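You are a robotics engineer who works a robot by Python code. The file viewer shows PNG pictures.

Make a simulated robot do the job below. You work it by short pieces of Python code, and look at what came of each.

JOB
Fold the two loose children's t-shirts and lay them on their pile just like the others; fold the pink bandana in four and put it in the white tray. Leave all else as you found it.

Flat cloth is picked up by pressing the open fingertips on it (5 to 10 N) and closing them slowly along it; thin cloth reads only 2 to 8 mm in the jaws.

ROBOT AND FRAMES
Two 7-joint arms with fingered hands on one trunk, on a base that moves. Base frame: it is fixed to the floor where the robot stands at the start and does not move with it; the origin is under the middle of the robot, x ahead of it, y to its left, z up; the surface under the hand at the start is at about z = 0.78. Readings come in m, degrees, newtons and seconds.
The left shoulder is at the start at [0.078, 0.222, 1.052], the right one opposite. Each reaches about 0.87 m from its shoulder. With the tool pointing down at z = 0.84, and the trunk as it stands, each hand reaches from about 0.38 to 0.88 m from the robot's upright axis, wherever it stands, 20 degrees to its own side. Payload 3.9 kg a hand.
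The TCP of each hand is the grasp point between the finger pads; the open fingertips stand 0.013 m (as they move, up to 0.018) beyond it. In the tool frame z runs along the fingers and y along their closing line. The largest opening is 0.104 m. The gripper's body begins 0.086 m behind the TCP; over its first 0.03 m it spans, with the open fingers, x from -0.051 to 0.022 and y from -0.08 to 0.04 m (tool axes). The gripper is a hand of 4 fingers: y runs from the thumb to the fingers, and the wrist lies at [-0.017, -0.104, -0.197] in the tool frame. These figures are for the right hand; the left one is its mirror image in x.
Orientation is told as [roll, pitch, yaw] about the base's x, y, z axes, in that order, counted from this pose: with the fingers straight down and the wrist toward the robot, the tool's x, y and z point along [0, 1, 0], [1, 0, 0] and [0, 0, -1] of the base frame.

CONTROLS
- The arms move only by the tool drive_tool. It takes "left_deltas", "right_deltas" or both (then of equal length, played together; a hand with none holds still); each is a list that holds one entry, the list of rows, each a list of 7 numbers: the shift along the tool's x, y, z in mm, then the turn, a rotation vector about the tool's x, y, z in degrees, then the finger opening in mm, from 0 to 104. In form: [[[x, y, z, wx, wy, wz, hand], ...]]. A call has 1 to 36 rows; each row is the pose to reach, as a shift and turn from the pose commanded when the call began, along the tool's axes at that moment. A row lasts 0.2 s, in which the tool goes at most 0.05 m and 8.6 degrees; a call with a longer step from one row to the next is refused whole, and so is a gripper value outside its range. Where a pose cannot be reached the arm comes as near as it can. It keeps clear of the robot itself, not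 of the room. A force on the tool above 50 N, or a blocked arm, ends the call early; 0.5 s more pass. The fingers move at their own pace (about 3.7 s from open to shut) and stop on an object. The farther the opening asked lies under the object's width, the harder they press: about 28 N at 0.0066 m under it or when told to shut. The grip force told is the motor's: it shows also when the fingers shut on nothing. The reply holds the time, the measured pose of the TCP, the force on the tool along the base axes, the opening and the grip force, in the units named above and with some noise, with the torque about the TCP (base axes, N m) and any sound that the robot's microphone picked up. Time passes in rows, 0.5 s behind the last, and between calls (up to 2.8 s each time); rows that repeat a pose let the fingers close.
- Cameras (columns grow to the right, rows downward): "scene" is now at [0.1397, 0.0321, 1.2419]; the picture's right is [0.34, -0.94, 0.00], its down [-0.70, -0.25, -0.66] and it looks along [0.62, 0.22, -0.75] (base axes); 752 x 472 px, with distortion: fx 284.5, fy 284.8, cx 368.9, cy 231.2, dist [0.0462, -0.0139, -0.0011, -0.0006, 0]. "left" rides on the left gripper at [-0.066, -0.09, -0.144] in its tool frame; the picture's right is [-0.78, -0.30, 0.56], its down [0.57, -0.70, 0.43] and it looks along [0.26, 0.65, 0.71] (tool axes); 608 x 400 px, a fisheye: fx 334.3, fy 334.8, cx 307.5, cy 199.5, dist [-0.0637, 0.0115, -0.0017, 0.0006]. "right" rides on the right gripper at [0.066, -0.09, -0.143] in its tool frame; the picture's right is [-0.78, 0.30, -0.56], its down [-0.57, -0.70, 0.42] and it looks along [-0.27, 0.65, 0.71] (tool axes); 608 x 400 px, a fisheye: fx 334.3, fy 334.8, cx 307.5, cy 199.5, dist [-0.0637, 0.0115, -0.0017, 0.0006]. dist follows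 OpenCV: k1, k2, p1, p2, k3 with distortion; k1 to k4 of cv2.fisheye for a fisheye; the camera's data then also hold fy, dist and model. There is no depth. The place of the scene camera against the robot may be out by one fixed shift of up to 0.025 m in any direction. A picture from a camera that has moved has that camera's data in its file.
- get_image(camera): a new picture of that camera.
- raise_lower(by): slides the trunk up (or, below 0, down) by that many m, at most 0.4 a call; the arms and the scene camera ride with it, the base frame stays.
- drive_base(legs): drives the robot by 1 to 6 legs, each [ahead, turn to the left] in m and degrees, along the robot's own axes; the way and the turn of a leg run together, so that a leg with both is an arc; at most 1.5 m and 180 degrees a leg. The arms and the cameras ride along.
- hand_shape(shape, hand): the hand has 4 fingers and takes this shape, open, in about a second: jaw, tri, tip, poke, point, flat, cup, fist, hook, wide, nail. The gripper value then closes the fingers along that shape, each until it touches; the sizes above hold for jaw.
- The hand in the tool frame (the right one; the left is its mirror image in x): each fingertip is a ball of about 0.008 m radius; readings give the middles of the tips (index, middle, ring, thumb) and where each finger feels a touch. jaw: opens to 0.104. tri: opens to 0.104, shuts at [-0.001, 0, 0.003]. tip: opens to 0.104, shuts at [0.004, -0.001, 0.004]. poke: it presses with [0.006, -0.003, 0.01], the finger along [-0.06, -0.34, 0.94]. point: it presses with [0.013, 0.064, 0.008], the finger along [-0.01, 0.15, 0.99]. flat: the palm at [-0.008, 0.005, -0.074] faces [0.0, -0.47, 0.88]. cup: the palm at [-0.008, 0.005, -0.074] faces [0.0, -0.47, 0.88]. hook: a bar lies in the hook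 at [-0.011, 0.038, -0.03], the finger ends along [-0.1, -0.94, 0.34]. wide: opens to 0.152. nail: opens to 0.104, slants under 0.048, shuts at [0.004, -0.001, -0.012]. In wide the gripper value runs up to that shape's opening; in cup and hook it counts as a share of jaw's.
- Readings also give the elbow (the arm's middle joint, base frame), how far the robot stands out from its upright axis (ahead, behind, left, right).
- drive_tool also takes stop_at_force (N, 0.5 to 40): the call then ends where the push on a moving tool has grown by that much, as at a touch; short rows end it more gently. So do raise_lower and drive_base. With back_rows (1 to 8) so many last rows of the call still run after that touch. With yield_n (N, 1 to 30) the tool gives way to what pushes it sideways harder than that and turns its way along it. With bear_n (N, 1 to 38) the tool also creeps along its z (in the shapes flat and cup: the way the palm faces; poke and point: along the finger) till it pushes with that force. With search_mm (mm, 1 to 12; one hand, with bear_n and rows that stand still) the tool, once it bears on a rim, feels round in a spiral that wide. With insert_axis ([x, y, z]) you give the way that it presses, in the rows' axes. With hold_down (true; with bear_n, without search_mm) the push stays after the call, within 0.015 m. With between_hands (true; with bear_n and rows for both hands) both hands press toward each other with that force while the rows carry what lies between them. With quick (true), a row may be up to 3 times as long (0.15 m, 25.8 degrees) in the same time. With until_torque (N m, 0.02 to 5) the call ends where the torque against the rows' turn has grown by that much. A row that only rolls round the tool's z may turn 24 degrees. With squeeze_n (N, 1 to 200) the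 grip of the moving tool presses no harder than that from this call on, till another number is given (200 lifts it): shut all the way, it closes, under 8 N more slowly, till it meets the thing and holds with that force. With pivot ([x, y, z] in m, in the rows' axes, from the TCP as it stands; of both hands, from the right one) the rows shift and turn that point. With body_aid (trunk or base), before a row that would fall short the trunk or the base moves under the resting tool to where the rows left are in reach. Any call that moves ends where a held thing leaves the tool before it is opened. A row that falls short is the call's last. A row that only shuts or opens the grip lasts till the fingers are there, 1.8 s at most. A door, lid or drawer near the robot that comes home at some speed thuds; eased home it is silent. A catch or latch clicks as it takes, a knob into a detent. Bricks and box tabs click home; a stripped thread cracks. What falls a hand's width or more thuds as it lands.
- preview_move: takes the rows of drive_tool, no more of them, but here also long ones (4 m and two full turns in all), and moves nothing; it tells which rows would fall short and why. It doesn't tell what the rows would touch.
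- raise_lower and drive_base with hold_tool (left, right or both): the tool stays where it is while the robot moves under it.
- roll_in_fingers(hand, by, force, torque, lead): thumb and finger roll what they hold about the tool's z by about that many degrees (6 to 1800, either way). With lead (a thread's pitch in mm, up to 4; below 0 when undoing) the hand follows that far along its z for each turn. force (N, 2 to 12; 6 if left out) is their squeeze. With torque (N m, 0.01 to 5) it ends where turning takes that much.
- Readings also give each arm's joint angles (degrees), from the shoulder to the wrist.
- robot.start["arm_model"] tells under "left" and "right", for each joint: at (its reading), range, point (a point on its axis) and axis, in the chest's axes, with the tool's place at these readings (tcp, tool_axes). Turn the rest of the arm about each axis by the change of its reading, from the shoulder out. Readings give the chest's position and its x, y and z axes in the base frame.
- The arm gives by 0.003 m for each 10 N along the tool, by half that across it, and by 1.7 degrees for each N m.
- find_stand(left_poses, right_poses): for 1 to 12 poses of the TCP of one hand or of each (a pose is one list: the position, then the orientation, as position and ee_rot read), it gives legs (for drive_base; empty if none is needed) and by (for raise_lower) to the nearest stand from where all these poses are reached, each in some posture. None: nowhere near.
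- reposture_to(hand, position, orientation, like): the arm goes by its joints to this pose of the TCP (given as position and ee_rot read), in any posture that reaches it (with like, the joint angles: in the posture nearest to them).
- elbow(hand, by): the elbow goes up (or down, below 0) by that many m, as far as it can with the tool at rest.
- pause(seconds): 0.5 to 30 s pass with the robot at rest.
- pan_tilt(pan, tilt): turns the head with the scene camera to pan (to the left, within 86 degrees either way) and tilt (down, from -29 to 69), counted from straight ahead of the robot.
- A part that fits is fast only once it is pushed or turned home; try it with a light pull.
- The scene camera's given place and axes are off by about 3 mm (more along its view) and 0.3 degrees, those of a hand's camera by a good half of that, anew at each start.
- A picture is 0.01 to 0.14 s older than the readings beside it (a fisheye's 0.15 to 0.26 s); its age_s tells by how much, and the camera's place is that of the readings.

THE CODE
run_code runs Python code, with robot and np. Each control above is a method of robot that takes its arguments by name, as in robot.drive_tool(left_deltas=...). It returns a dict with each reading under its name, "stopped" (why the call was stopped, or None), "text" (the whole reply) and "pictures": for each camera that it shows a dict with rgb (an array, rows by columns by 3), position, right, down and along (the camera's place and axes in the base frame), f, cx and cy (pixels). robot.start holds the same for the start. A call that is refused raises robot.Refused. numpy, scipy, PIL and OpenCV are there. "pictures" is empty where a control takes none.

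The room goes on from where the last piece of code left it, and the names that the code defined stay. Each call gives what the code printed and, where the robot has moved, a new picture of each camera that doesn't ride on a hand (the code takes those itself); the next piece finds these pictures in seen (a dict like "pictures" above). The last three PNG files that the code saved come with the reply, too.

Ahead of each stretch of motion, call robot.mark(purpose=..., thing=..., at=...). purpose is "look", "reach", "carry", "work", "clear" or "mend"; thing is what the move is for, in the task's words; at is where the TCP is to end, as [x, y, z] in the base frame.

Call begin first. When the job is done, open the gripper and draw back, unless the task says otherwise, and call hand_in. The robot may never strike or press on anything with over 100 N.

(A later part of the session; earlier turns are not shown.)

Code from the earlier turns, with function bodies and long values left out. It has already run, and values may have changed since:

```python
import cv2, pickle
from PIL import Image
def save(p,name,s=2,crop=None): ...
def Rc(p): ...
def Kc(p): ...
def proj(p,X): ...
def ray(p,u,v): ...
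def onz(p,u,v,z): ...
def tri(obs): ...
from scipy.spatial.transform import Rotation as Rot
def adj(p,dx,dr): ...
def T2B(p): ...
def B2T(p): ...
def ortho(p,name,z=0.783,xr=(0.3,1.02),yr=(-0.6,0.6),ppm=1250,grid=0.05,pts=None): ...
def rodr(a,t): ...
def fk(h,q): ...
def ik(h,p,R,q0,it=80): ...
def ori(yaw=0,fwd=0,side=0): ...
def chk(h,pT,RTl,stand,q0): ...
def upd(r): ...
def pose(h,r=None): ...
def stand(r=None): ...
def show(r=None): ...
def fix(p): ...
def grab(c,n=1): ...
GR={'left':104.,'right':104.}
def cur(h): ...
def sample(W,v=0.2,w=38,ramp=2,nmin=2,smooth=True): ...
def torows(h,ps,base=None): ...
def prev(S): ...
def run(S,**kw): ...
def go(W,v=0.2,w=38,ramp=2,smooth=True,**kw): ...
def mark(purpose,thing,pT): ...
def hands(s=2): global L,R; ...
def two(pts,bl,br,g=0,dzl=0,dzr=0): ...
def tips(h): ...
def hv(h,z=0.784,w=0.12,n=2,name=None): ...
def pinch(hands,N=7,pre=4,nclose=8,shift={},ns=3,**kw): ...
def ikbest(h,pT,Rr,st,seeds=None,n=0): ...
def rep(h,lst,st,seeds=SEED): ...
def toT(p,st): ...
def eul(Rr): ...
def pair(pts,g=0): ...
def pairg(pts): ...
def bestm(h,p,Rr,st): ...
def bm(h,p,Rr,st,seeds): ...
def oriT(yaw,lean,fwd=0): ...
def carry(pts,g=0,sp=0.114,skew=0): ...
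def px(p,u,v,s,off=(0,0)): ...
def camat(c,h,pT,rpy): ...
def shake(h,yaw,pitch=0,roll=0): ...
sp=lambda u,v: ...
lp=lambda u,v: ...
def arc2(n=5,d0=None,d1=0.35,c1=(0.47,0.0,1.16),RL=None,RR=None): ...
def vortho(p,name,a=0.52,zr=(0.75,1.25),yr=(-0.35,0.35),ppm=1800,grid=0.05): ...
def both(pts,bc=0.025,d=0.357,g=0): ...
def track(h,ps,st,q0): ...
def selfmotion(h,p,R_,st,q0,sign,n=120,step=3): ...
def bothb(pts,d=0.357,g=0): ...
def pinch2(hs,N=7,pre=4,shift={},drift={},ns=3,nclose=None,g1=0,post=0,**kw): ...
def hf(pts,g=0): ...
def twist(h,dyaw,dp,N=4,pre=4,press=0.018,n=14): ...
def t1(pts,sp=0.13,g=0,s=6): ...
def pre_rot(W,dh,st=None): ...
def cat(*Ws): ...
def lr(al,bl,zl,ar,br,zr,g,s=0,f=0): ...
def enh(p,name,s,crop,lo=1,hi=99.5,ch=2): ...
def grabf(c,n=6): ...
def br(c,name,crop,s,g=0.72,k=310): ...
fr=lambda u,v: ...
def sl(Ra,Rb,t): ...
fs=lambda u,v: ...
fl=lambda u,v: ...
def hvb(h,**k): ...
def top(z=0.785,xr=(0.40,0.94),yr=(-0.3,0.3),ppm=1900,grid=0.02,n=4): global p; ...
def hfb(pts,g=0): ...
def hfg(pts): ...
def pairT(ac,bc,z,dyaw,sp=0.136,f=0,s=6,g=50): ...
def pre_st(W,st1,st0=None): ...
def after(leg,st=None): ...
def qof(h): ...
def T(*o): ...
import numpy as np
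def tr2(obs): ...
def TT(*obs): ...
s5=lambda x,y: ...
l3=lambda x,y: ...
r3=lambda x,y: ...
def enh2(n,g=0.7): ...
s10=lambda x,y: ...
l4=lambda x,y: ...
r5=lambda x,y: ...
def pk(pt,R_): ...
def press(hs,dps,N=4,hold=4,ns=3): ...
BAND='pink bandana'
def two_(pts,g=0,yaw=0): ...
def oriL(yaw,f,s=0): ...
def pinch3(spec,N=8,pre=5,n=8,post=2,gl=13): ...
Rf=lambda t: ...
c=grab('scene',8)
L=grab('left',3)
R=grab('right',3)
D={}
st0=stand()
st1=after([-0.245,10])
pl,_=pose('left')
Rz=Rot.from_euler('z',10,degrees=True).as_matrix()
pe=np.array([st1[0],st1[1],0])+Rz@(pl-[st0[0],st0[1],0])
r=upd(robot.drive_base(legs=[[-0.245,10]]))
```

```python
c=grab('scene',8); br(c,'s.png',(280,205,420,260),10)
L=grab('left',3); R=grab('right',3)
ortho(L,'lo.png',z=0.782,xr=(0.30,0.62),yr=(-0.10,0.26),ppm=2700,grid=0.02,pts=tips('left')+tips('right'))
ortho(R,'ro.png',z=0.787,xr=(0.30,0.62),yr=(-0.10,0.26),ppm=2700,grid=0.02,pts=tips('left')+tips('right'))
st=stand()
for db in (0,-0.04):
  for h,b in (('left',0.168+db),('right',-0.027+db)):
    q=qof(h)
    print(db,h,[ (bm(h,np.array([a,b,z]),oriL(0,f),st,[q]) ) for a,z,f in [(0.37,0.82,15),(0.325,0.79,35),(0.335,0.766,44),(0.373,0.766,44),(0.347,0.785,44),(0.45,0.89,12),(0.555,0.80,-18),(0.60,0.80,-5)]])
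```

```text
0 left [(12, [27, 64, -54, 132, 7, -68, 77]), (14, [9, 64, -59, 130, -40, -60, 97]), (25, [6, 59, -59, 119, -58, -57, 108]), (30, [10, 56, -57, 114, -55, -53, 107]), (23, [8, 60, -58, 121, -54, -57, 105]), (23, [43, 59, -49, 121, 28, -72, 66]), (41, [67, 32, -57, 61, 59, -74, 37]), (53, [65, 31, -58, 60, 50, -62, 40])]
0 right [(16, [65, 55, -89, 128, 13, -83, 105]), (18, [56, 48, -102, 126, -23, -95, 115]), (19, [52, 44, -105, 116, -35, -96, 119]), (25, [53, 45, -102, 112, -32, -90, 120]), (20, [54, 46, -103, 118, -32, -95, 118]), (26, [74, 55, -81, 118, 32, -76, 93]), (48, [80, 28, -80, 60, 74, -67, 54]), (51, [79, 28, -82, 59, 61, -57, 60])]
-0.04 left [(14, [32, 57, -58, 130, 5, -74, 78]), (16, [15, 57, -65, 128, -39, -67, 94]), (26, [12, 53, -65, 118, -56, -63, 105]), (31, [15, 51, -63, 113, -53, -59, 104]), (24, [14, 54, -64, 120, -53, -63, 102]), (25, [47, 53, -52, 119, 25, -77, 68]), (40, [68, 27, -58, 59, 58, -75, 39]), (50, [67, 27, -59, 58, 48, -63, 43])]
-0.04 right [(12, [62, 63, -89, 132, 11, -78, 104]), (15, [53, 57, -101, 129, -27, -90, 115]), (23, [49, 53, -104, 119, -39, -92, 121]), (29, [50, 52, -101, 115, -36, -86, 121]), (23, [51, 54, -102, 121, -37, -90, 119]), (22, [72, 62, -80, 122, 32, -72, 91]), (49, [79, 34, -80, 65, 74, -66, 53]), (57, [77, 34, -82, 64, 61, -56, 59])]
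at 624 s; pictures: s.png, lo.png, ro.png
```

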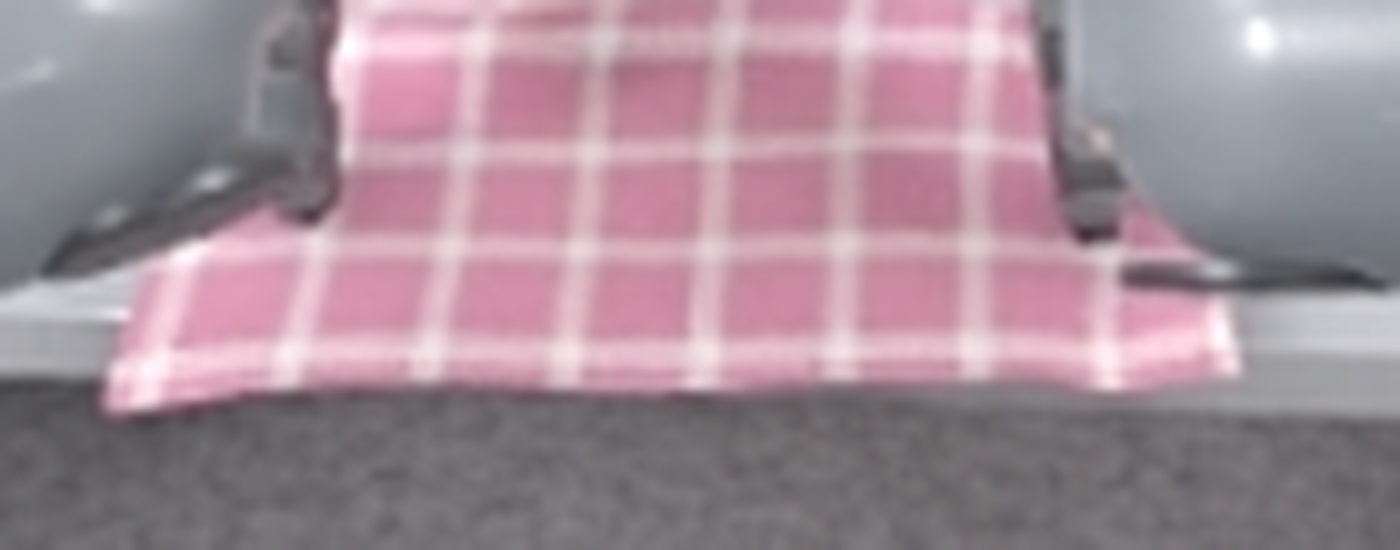

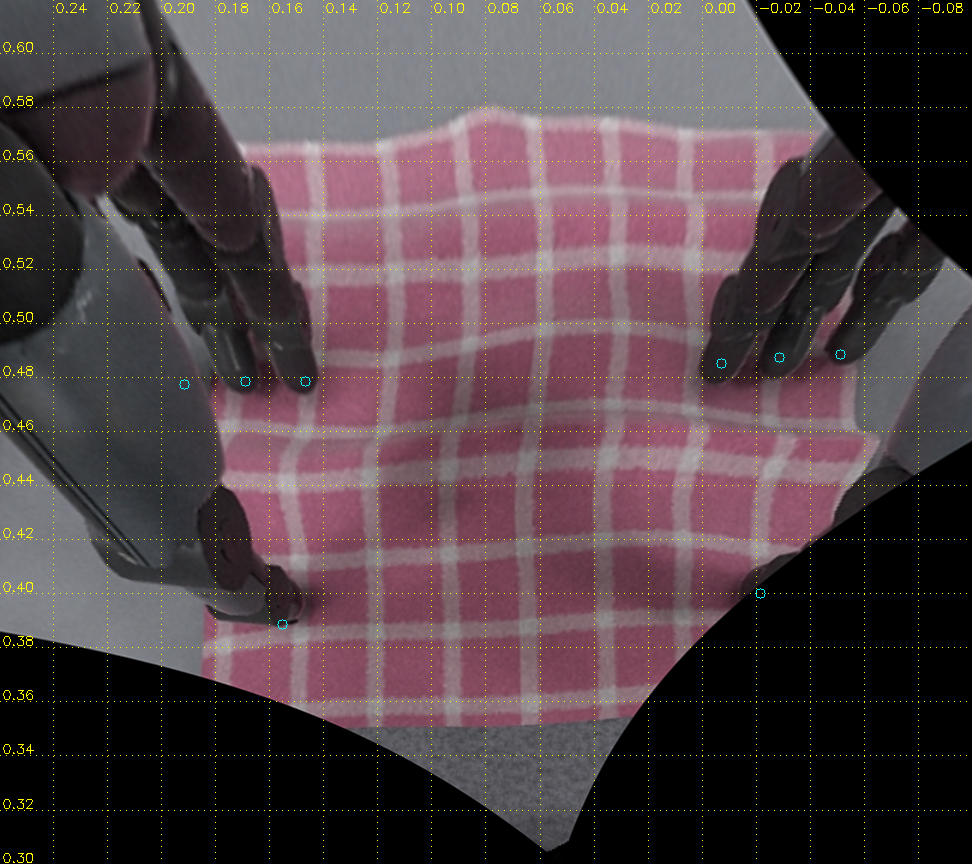

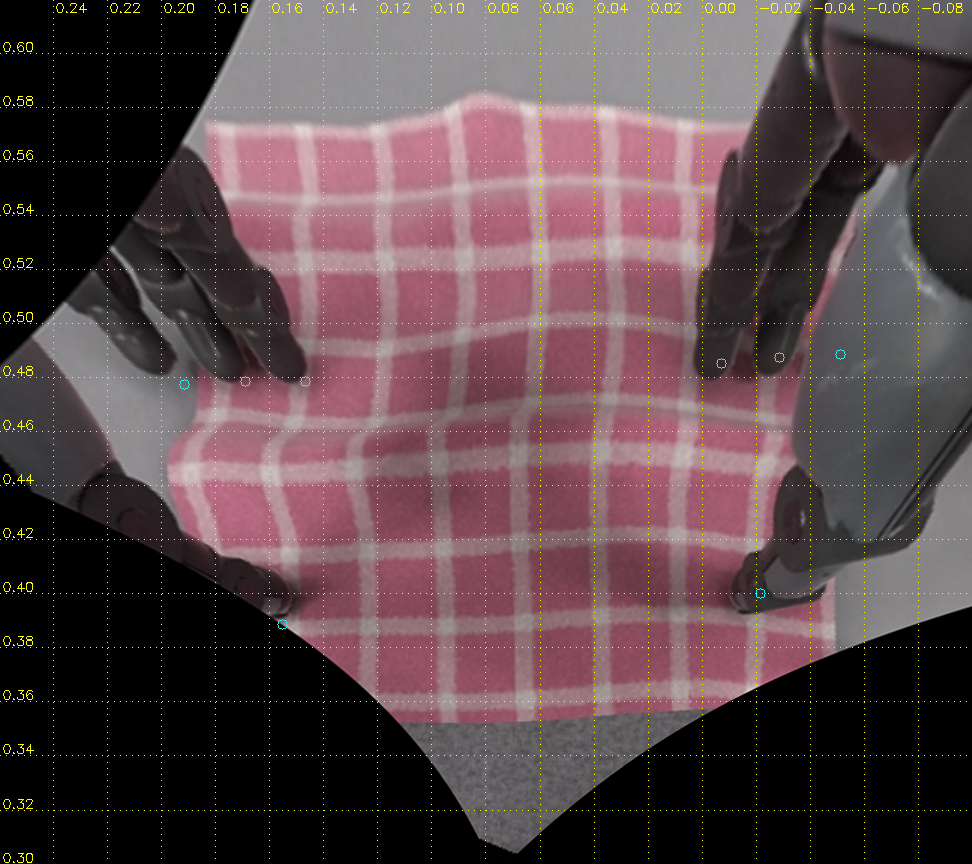

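```python
D={}
for h,(da,db,g1) in {'left':(-0.012,-0.002,86),'right':(-0.021,-0.004,86)}.items():
    p0,R_=pose(h); g0=GR[h]; ps=[]
    for t in [0.1,0.3,0.5,0.7,0.9,1,1]:
        ps.append((p0+np.array([da,db,0])*t,sl(R_,oriL(0,1),t),g0+(g1-g0)*t))
    D[h+'_deltas']=[torows(h,ps)]; GR[h]=float(g1)
mark('work',BAND,pose('left')[0]+[-0.012,-0.002,0])
r=upd(robot.drive_tool(**D,bear_n=3.5)); show()
c=grab('scene',6); br(c,'s.png',(280,205,420,260),10)
L=grab('left',3); R=grab('right',3)
ortho(L,'lo.png',z=0.782,xr=(0.30,0.62),yr=(-0.10,0.26),ppm=2700,grid=0.02,pts=tips('left')+tips('right'))
ortho(R,'ro.png',z=0.787,xr=(0.30,0.62),yr=(-0.10,0.26),ppm=2700,grid=0.02,pts=tips('left')+tips('right'))
```

```text
t 626.4 stopped None stand [-0.159 -0.003  2.5    1.086]
  left [0.4244 0.1539 0.7914] rpy [-0.1 -0.7  0.2] F [-1.1  0.2  6.1] w 0.0819 gf 6.0 q [ 40.  53. -55. 115.  29. -72.  66.]
  right [ 0.4229 -0.023   0.7968] rpy [-0.1 -0.7  0. ] F [0.7 1.  3.8] w 0.0858 gf 0.1 q [ 68.  50. -84. 113.  36. -73.  92.]
   left_touch [None, None, None, [-0.0024, -0.0494, 0.0129]]
   left joints allow a turn about the tool's z of [220.0, -30.0]
   right joints allow a turn about the tool's z of [40.0, -60.0]
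at 628 s; pictures: scene, s.png, lo.png, ro.png
```

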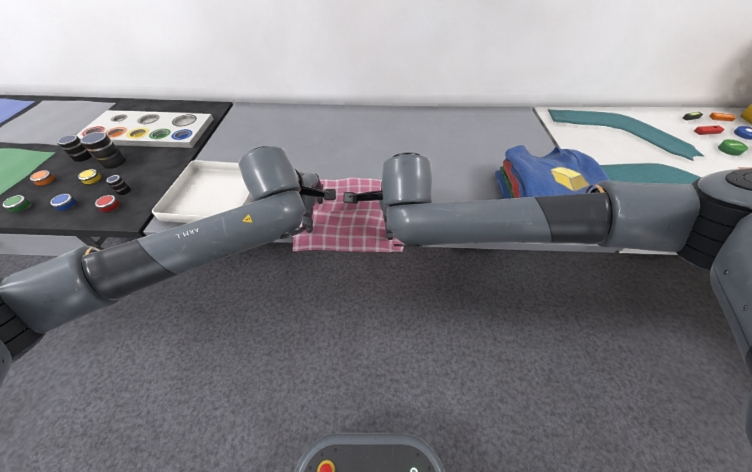

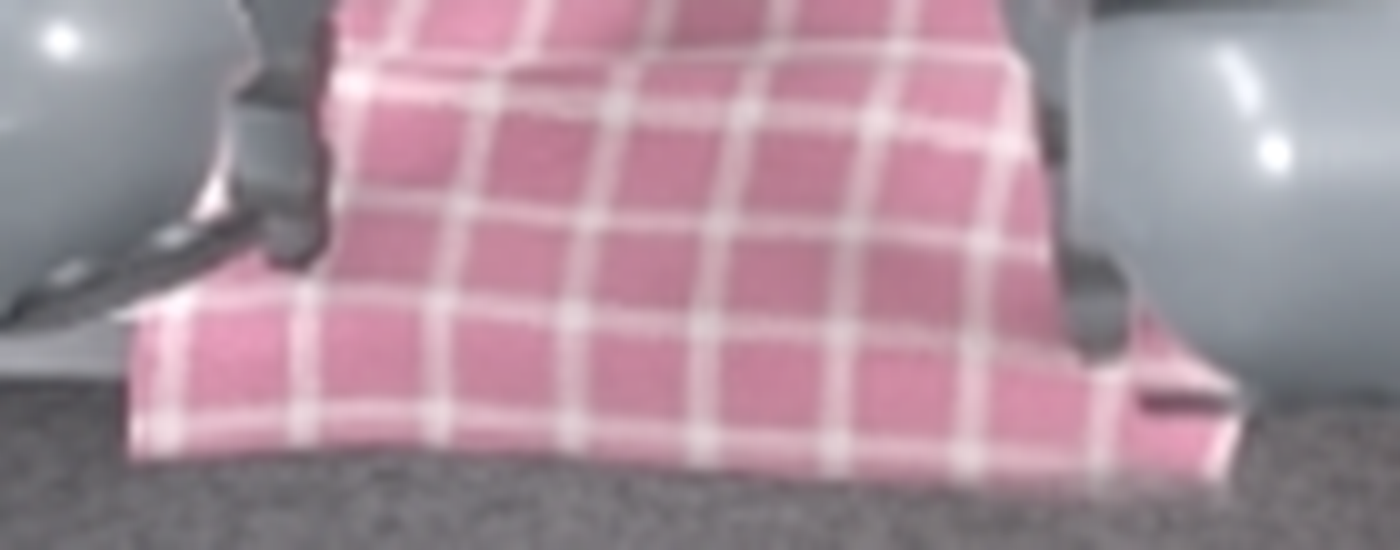

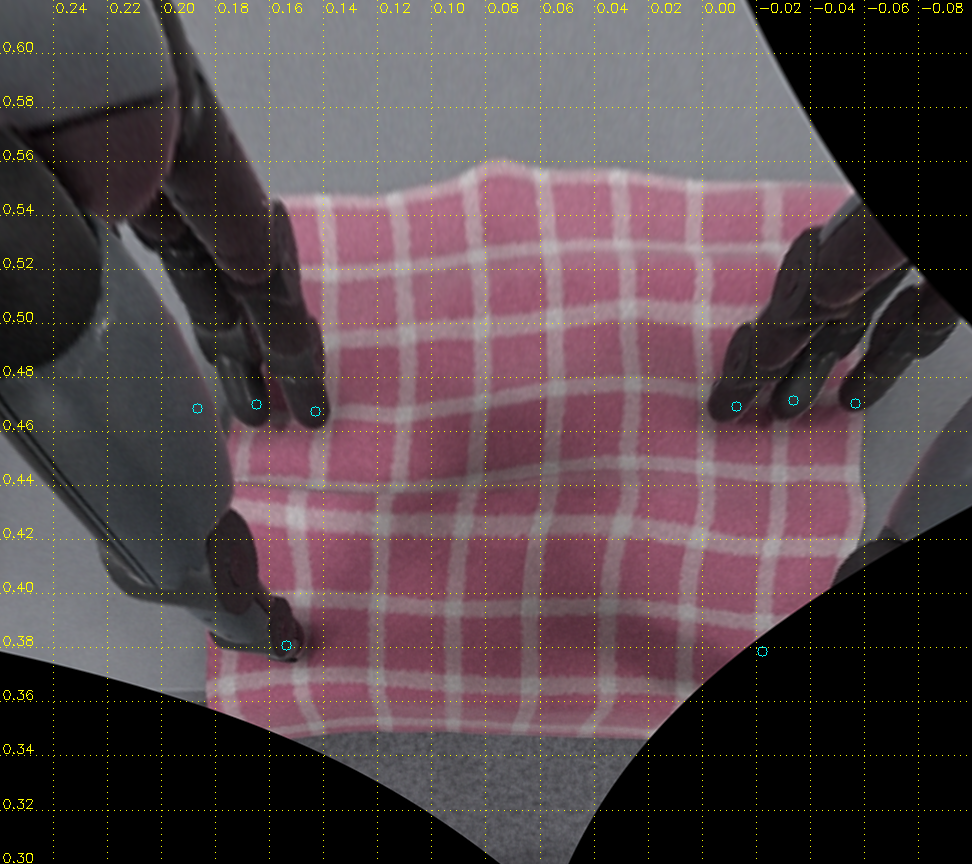

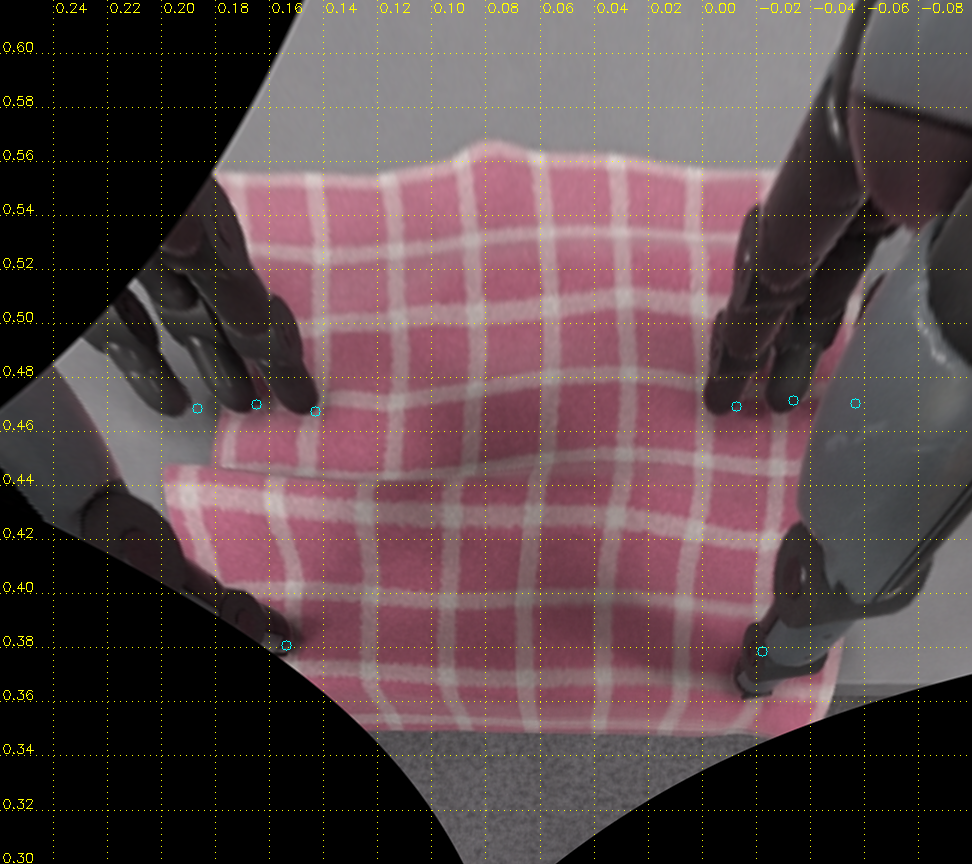

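```python
def fromthumb(a,z,f,g):
    f=np.radians(f); y=np.array([np.cos(f),np.sin(f)]); zz=np.array([np.sin(f),-np.cos(f)])
    return np.array([a,z])+(g/2000+0.0085)*y-0.003*zz
DZ={'left':0.0,'right':0.005}
BG={'left':0.162,'right':-0.029}
def wp(h,a,z,f,g,b=None,yaw=0): return ((a,BG[h] if b is None else b,z+DZ[h]),oriL(yaw,f),g)
W={}
for h in ('left','right'):
    p0,R_=pose(h); t=fromthumb(0.315,0.742,44,66)
    W[h]=[(p0+[0,0,0.012],R_,86),(p0+[-0.012,0,0.032],oriL(0,6),82),wp(h,0.365,0.822,24,72),wp(h,0.342,0.795,38,66),wp(h,t[0],t[1],44,66)]
S=sample(W,v=0.12,w=30); r=prev(S)
if 'every row' in r['text']:
    mark('reach',BAND,W['left'][-1][0]); r=run(S); show()
    hands(); c=grab('scene',6); br(c,'s.png',(250,160,450,280),7)
```

```text
10 rows; every row is in reach
left fingertips at the last pose, as now bent (base frame): [[0.312, 0.26, 0.796], [0.306, 0.281, 0.796], [0.293, 0.3, 0.795], [0.25, 0.251, 0.736]]
right fingertips at the last pose, as now bent (base frame): [[0.37, 0.099, 0.806], [0.378, 0.078, 0.807], [0.383, 0.056, 0.809], [0.305, 0.067, 0.737]]
t 631.0 stopped None stand [-0.157 -0.003  2.5    1.085]
  left [0.344  0.1625 0.7695] rpy [  0.1 -44.1  -0.5] F [ 0.2  0.6 -1. ] w 0.065 gf 0.1 q [  8.  58. -59. 119. -57. -57. 107.]
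  right [ 0.3449 -0.03    0.774 ] rpy [  0.  -44.2   0.1] F [-0.1 -0.3 -0.3] w 0.0659 gf 0.0 q [  56.   46. -107.  117.  -32.  -96.  121.]
   left joints allow a turn about the tool's z of [350.0, -40.0]
   right joints allow a turn about the tool's z of [50.0, -200.0]
at 631 s; pictures: scene, l.png, r.png, s.png
```

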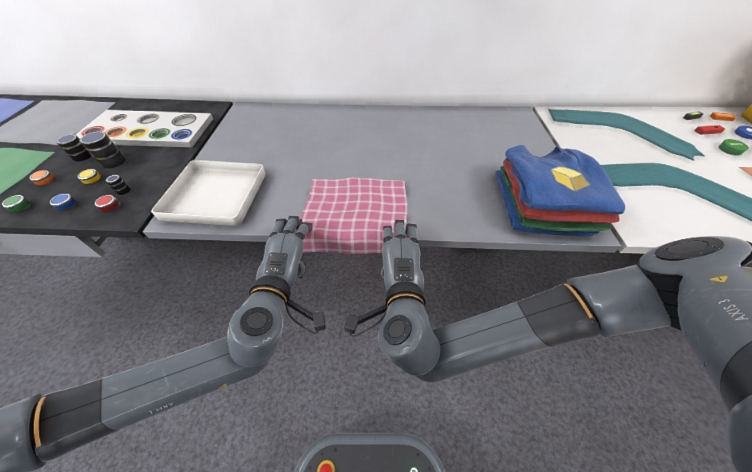

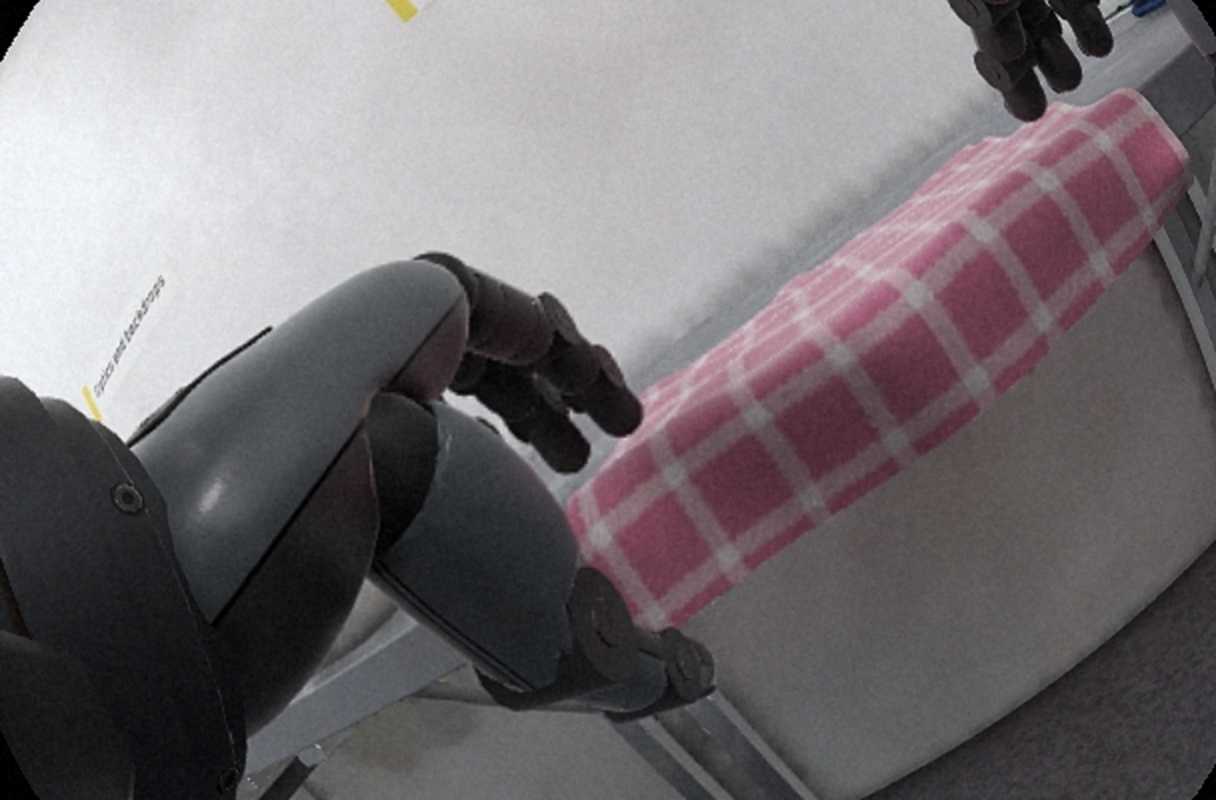

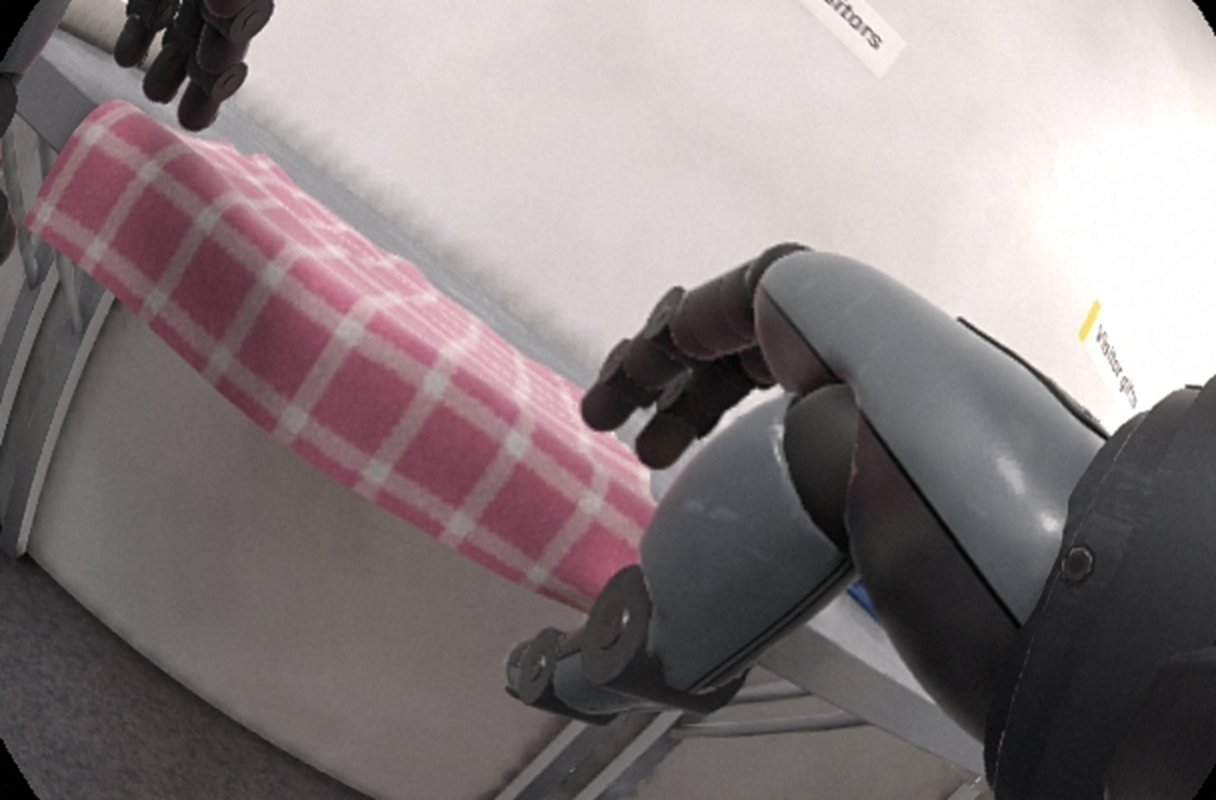

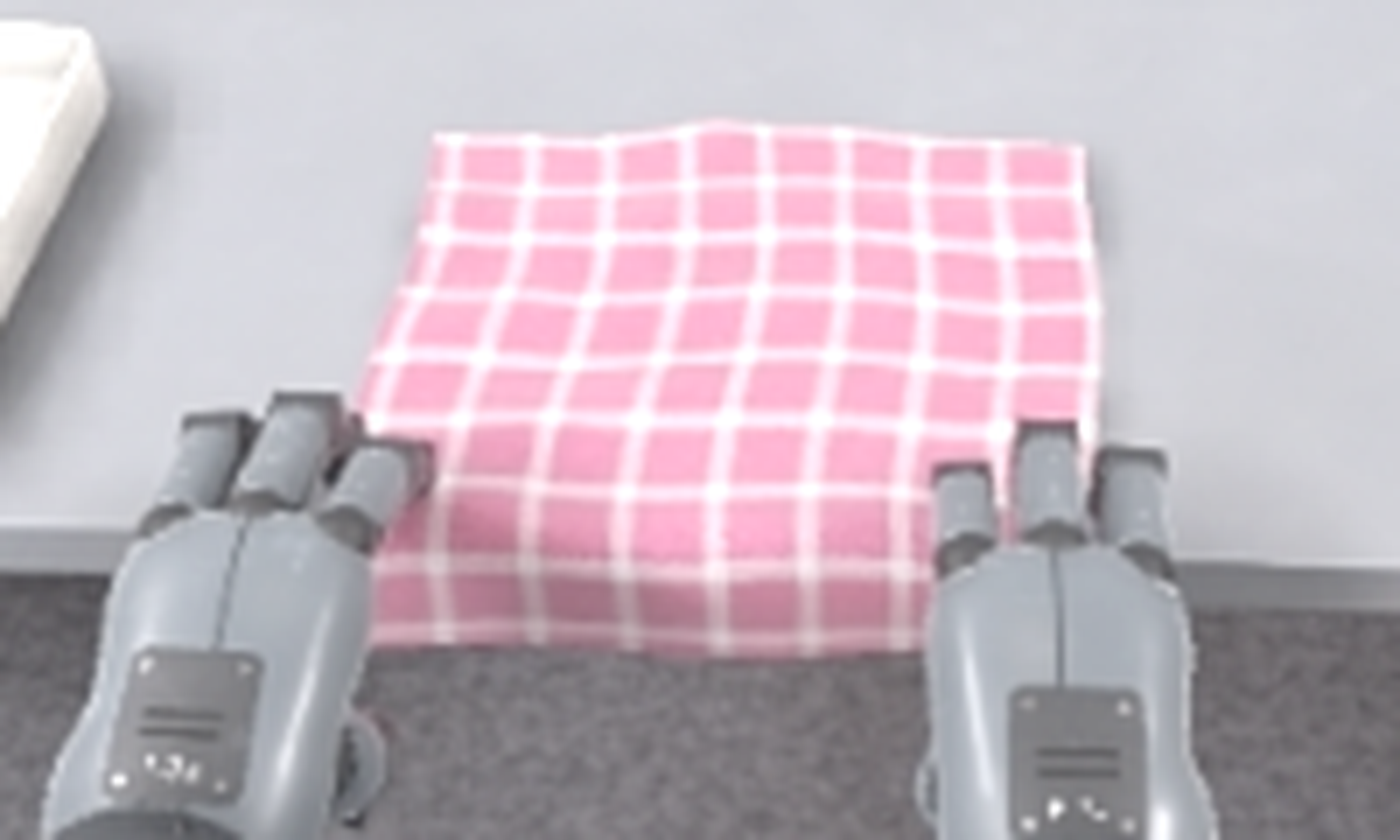

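```python
Lp=[(655,612),(730,557),(815,500),(897,440),(977,383),(1045,322),(1103,266),(1150,216)]
Rp=[(45,213),(95,248),(155,302),(218,362),(290,428),(370,480),(457,528),(538,575)]
for l,r_ in zip(Lp,Rp): print(TT((L,l[0]/2,l[1]/2),(R,r_[0]/2,r_[1]/2)))
Lp=[(597,535),(672,472),(755,415),(840,357),(915,293),(985,230),(1048,180),(1105,138)]
Rp=[(97,130),(150,170),(210,215),(275,270),(352,330),(437,383),(515,440),(592,497)]
print()
for l,r_ in zip(Lp,Rp): print(TT((L,l[0]/2,l[1]/2),(R,r_[0]/2,r_[1]/2)))
print('corner L',TT((L,650/2,632/2),(R,27/2,222/2)))
def hit_a(c,u,v,a):
    import scipy.optimize as so
    f=lambda x: (proj(c,T2B(np.array([[a,x[0],x[1]]])))[0]-[u,v])
    return np.round(so.least_squares(f,[0.05,0.77]).x,4)
for a in (0.345,0.352,0.36): print(a,'L-corner',hit_a(L,325,316,a),hit_a(R,13.5,111,a),'R-corner',hit_a(L,596,90,a),'R edge',hit_a(R,292,305,a))
print('slab L',hit_a(L,200,305,0.364),hit_a(L,200,345,0.364),'slab R',hit_a(R,440,332,0.364),hit_a(R,440,359,0.364))
print(tips('left'),tips('right'))
br(L,'l.png',(500,10,608,130),8); br(R,'r.png',(0,20,110,150),8)
```

```text
(array([0.359, 0.177, 0.74 ]), [0.0017, 0.0017])
(array([0.355, 0.146, 0.745]), [0.0021, 0.0021])
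(array([0.358, 0.117, 0.744]), [0.0019, 0.0019])
(array([0.357, 0.088, 0.744]), [0.0009, 0.0009])
(array([0.357, 0.059, 0.742]), [0.0003, 0.0003])
(array([0.353, 0.032, 0.745]), [0.0005, 0.0005])
(array([0.353, 0.004, 0.747]), [0.0012, 0.0012])
(array([ 0.354, -0.024,  0.748]), [0.001, 0.001])

(array([0.367, 0.179, 0.77 ]), [0.0025, 0.0025])
(array([0.366, 0.148, 0.773]), [0.0015, 0.0015])
(array([0.364, 0.118, 0.774]), [0.0021, 0.0021])
(array([0.361, 0.088, 0.773]), [0.0021, 0.0021])
(array([0.364, 0.059, 0.774]), [0.0011, 0.0011])
(array([0.36 , 0.031, 0.776]), [0.0012, 0.0012])
(array([0.355, 0.005, 0.777]), [0.0011, 0.0011])
(array([ 0.352, -0.021,  0.777]), [0.0013, 0.0013])
corner L (array([0.358, 0.183, 0.735]), [0.0009, 0.0009])
0.345 L-corner [0.1766 0.7395] [0.1718 0.7415] R-corner [-0.043  0.749] R edge [-0.0379  0.7505]
0.352 L-corner [0.1799 0.7365] [0.1775 0.7384] R-corner [-0.0489  0.7464] R edge [-0.0411  0.7478]
0.36 L-corner [0.1837 0.733 ] [0.1841 0.7349] R-corner [-0.0557  0.7434] R edge [-0.0447  0.7447]
slab L [0.2593 0.7839] [0.2887 0.7574] slab R [-0.1661  0.7806] [-0.1914  0.7605]
[array([0.3747, 0.1524, 0.7945]), array([0.3768, 0.1738, 0.7954]), array([0.3741, 0.195 , 0.7973]), array([0.3161, 0.163 , 0.7378])] [array([ 0.3767, -0.0186,  0.7999]), array([ 0.3777, -0.0416,  0.8003]), array([ 0.3756, -0.0636,  0.8019]), array([ 0.317 , -0.0299,  0.7421])]
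at 631 s; pictures: l.png, r.png
```

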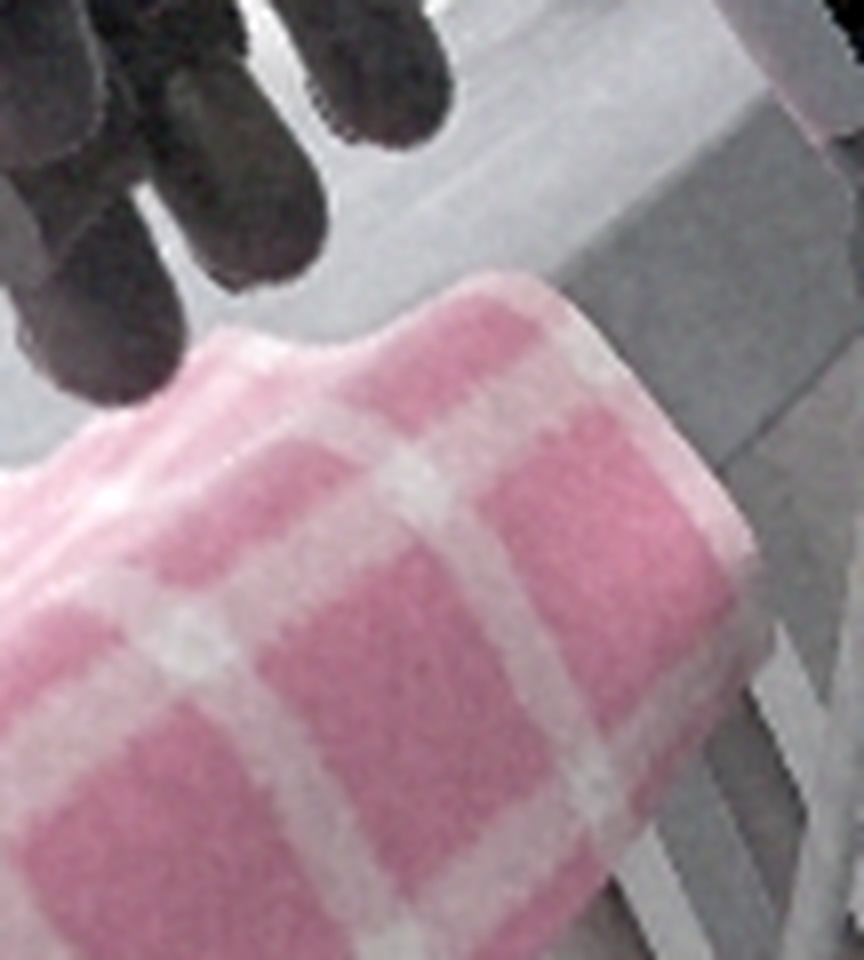

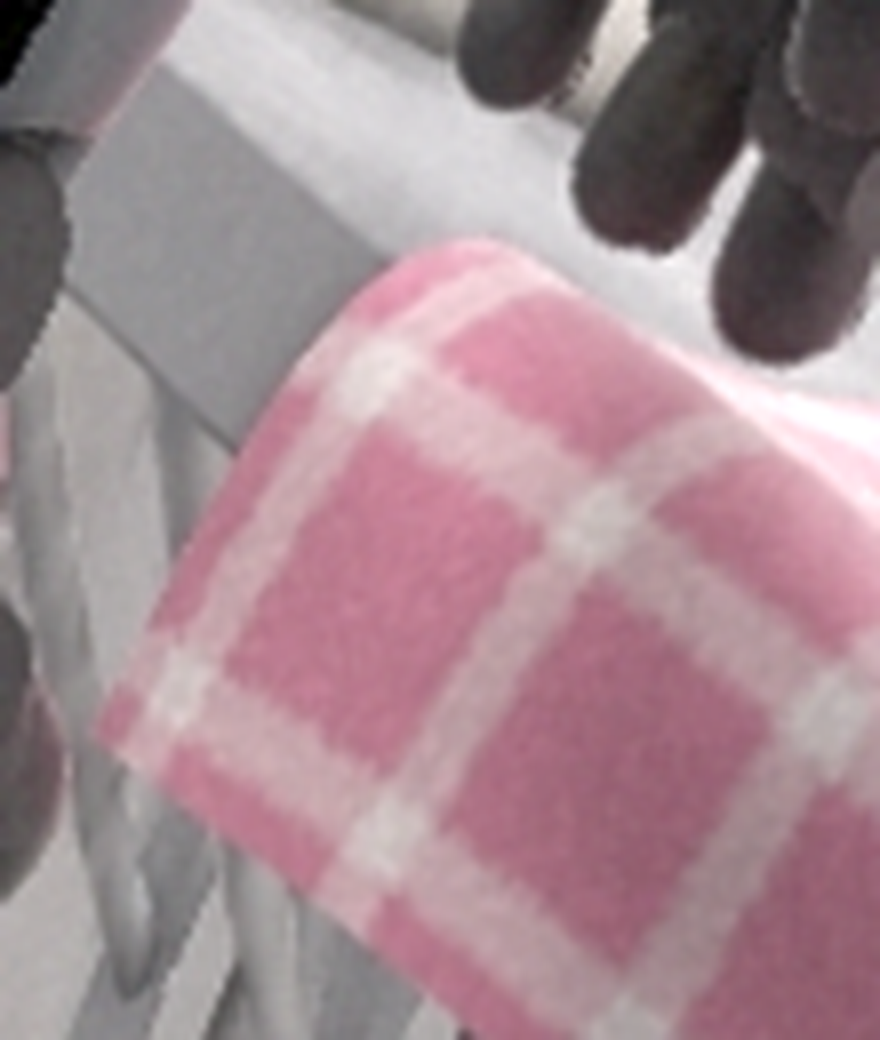

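```python
import scipy.optimize as so
def hit_tool(c,h,u,v,x=0):
    p0,R_=pose(h)
    f=lambda w: (proj(c,T2B((p0+R_@np.array([x,w[0],w[1]]))[None]))[0]-[u,v])
    return np.round(so.least_squares(f,[-0.04,-0.02]).x,4)
R=grab('right',4); br(R,'r.png',(230,180,450,380),6)
# side view of the thumb: rectify onto tool plane x=0
def toolplane(c,h,name,x=0,yr=(-0.1,0.09),zr=(-0.12,0.04),ppm=6000):
    p0,R_=pose(h); ys=np.arange(yr[0],yr[1],1/ppm); zs=np.arange(zr[0],zr[1],1/ppm)
    Y,Z=np.meshgrid(ys,zs); X=p0+np.stack([np.full_like(Y,x),Y,Z],-1)@R_.T
    uv=proj(c,T2B(X)).astype(np.float32); im=cv2.remap(np.ascontiguousarray(c['rgb']),uv[...,0],uv[...,1],cv2.INTER_CUBIC)
    im=np.clip((im/255.)**0.6*300,0,255).astype(np.uint8)
    for y in np.arange(-0.1,0.09,0.02): cc=int((y-yr[0])*ppm); im[::6,cc:cc+1]=(255,255,0); cv2.putText(im,'%.2f'%y,(cc+2,12),0,0.5,(255,255,0),1)
    for z in np.arange(-0.12,0.04,0.02): rr=int((z-zr[0])*ppm); im[rr:rr+1,::6]=(255,255,0); cv2.putText(im,'%.2f'%z,(2,rr-2),0,0.5,(255,255,0),1)
    Image.fromarray(im).save(name)
toolplane(R,'right','tp.png')
st=stand()
for h in ('left','right'):
    q=qof(h)
    print(h,[ (f,bm(h,np.array([0.365,BG[h],0.755]),oriL(0,f),st,[q])) for f in (55,65,75,85,95)])
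print([ (j.get('range')) for j in robot.start['arm_model']['right']['joints']] if 'joints' in robot.start['arm_model']['right'] else robot.start['arm_model']['right'])
```

```text
left [(55, (38, [9, 53, -60, 106, -75, -57, 121])), (65, (41, [9, 50, -60, 98, -88, -63, 131])), (75, (32, [11, 46, -61, 90, -98, -71, 140])), (85, (26, [13, 41, -62, 80, -106, -79, 146])), (95, (20, [15, 35, -62, 69, -113, -89, 152]))]
right [(55, (17, [54, 40, -110, 104, -41, -98, 127])), (65, (12, [52, 36, -112, 96, -49, -103, 130])), (75, (7, [51, 32, -113, 86, -55, -108, 134])), (85, (2, [49, 27, -113, 75, -60, -113, 137])), (95, (2, [42, 23, -105, 62, -74, -113, 139]))]
{'at': [73.87, 53.77, -43.7, 96.92, -119.85, 90.81, -128.86], 'range': [[-66.0, 170.0], [-23.0, 147.0], [-147.0, 147.0], [2.0, 144.0], [-164.0, 164.0], [-115.0, 115.0], [-172.0, 172.0]], 'point': [[0.0698, -0.1536, 0.0001], [0.0895, -0.2187, 0.0142], [0.1565, -0.2739, 0.011], [0.3304, -0.3816, 0.0152], [0.4097, -0.3135, 0.0583], [0.4875, -0.0954, 0.1204], [0.5206, -0.0955, 0.0765]], 'axis': [[-0.0001, -0.9554, 0.2955], [-0.2777, -0.2838, -0.9178], [0.7713, -0.6353, -0.0369], [-0.2221, -0.3231, 0.9199], [0.4991, 0.7729, 0.392], [-0.6159, 0.6345, -0.4669], [0.6025, -0.0026, -0.7981]], 'slides': [False, False, False, False, False, False, False], 'tcp': [0.5922, -0.0788, -0.0761], 'tool_axes': [[0.0088, 1.0, 0.0035], [1.0, -0.0088, 0.0008], [0.0008, 0.0034, -1.0]]}
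at 631 s; pictures: r.png, tp.png
```

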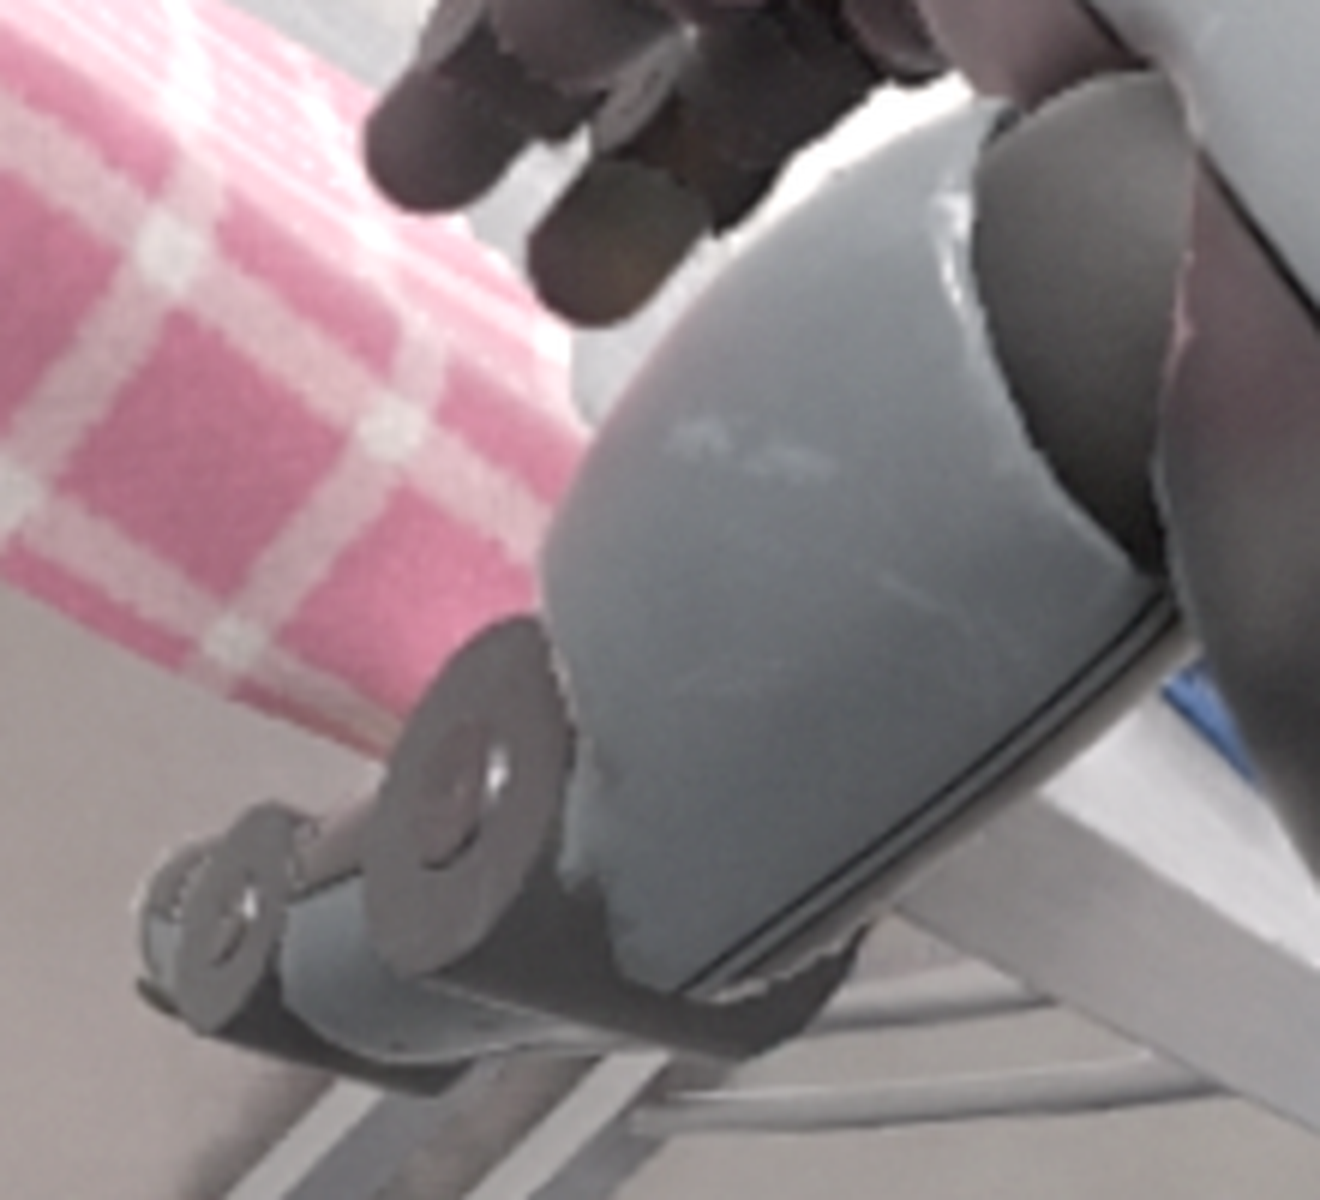

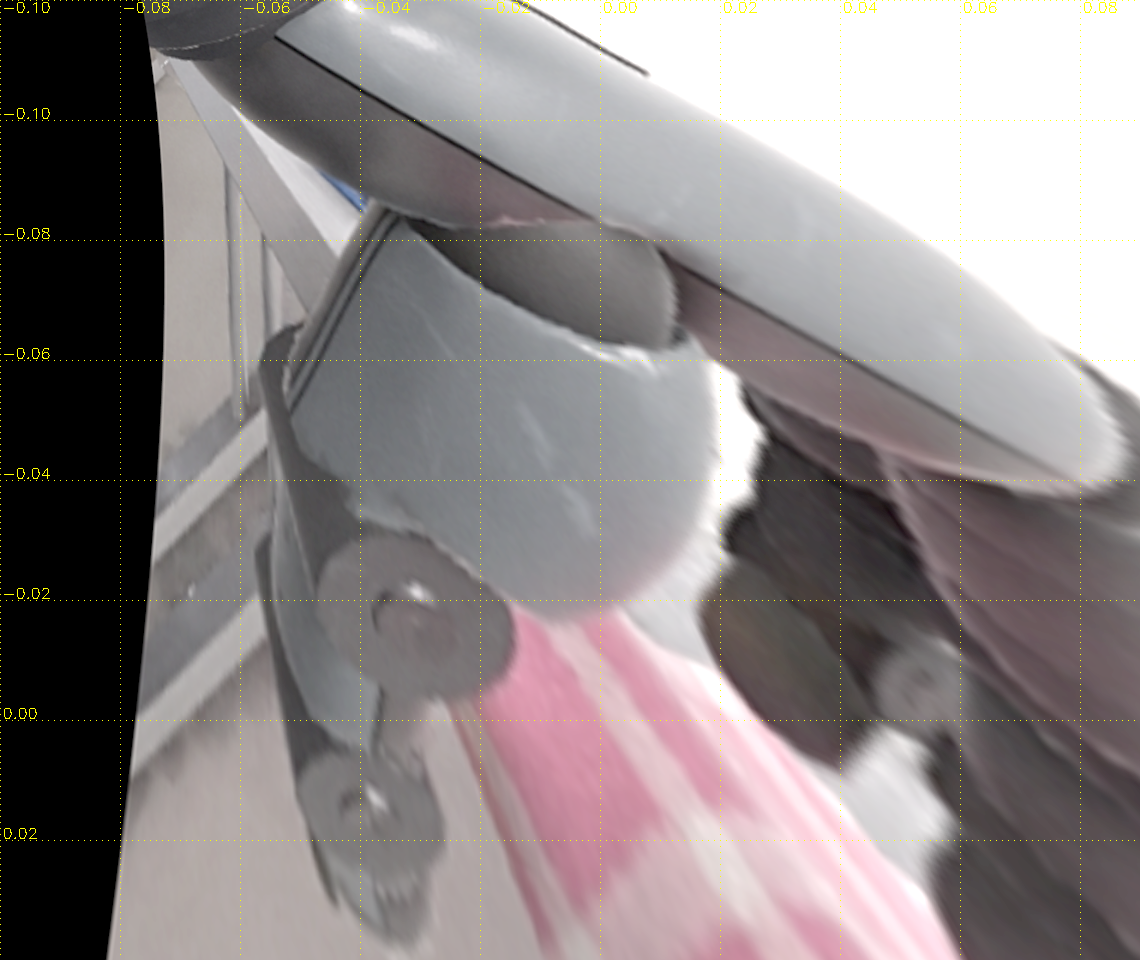

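```python
def th(h,a,z,f,g,b=None,yaw=0):
    t=fromthumb(a,z,f,g); return ((t[0],BG[h] if b is None else b,t[1]),oriL(yaw,f),g)
BG={'left':0.162,'right':-0.030}
W={'left':[th('left',0.330,0.716,60,76),th('left',0.358,0.713,68,78),th('left',0.375,0.718,68,78),th('left',0.375,0.7295,68,72)],
   'right':[th('right',0.328,0.725,60,74),th('right',0.354,0.723,68,74),th('right',0.371,0.728,68,74),th('right',0.371,0.7395,68,68)]}
S=sample(W,v=0.06,w=25); r=prev(S)
if 'every row' in r['text']:
    mark('reach',BAND,W['left'][-1][0]); r=run(S); show()
    hands(); print(tips('left'),tips('right'))
```

```text
9 rows; every row is in reach
left fingertips at the last pose, as now bent (base frame): [[0.341, 0.27, 0.807], [0.335, 0.29, 0.808], [0.326, 0.31, 0.809], [0.308, 0.27, 0.731]]
right fingertips at the last pose, as now bent (base frame): [[0.389, 0.105, 0.817], [0.396, 0.084, 0.817], [0.4, 0.062, 0.818], [0.362, 0.085, 0.74]]
t 633.3 stopped None stand [-0.157 -0.003  2.5    1.085]
  left [0.3896 0.1623 0.7716] rpy [  0.1 -67.9   0.2] F [ 0.3  0.3 -1.1] w 0.072 gf 0.1 q [ 13.  49. -60.  96. -88. -63. 132.]
  right [ 0.3844 -0.0301  0.7802] rpy [  0.8 -67.8  -0.9] F [-0.3 -0.1 -0.5] w 0.0678 gf 0.0 q [  51.   38. -106.   96.  -53. -100.  128.]
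   left joints allow a turn about the tool's z of [100.0, -50.0]
   right joints allow a turn about the tool's z of [100.0, -190.0]
[array([0.409 , 0.1511, 0.81  ]), array([0.4098, 0.1732, 0.8112]), array([0.4068, 0.1956, 0.8112]), array([0.3769, 0.1624, 0.7313])] [array([ 0.4047, -0.0198,  0.8181]), array([ 0.4044, -0.0419,  0.8178]), array([ 0.4013, -0.0641,  0.8179]), array([ 0.3708, -0.0304,  0.739 ])]
at 633 s; pictures: scene, l.png, r.png
```

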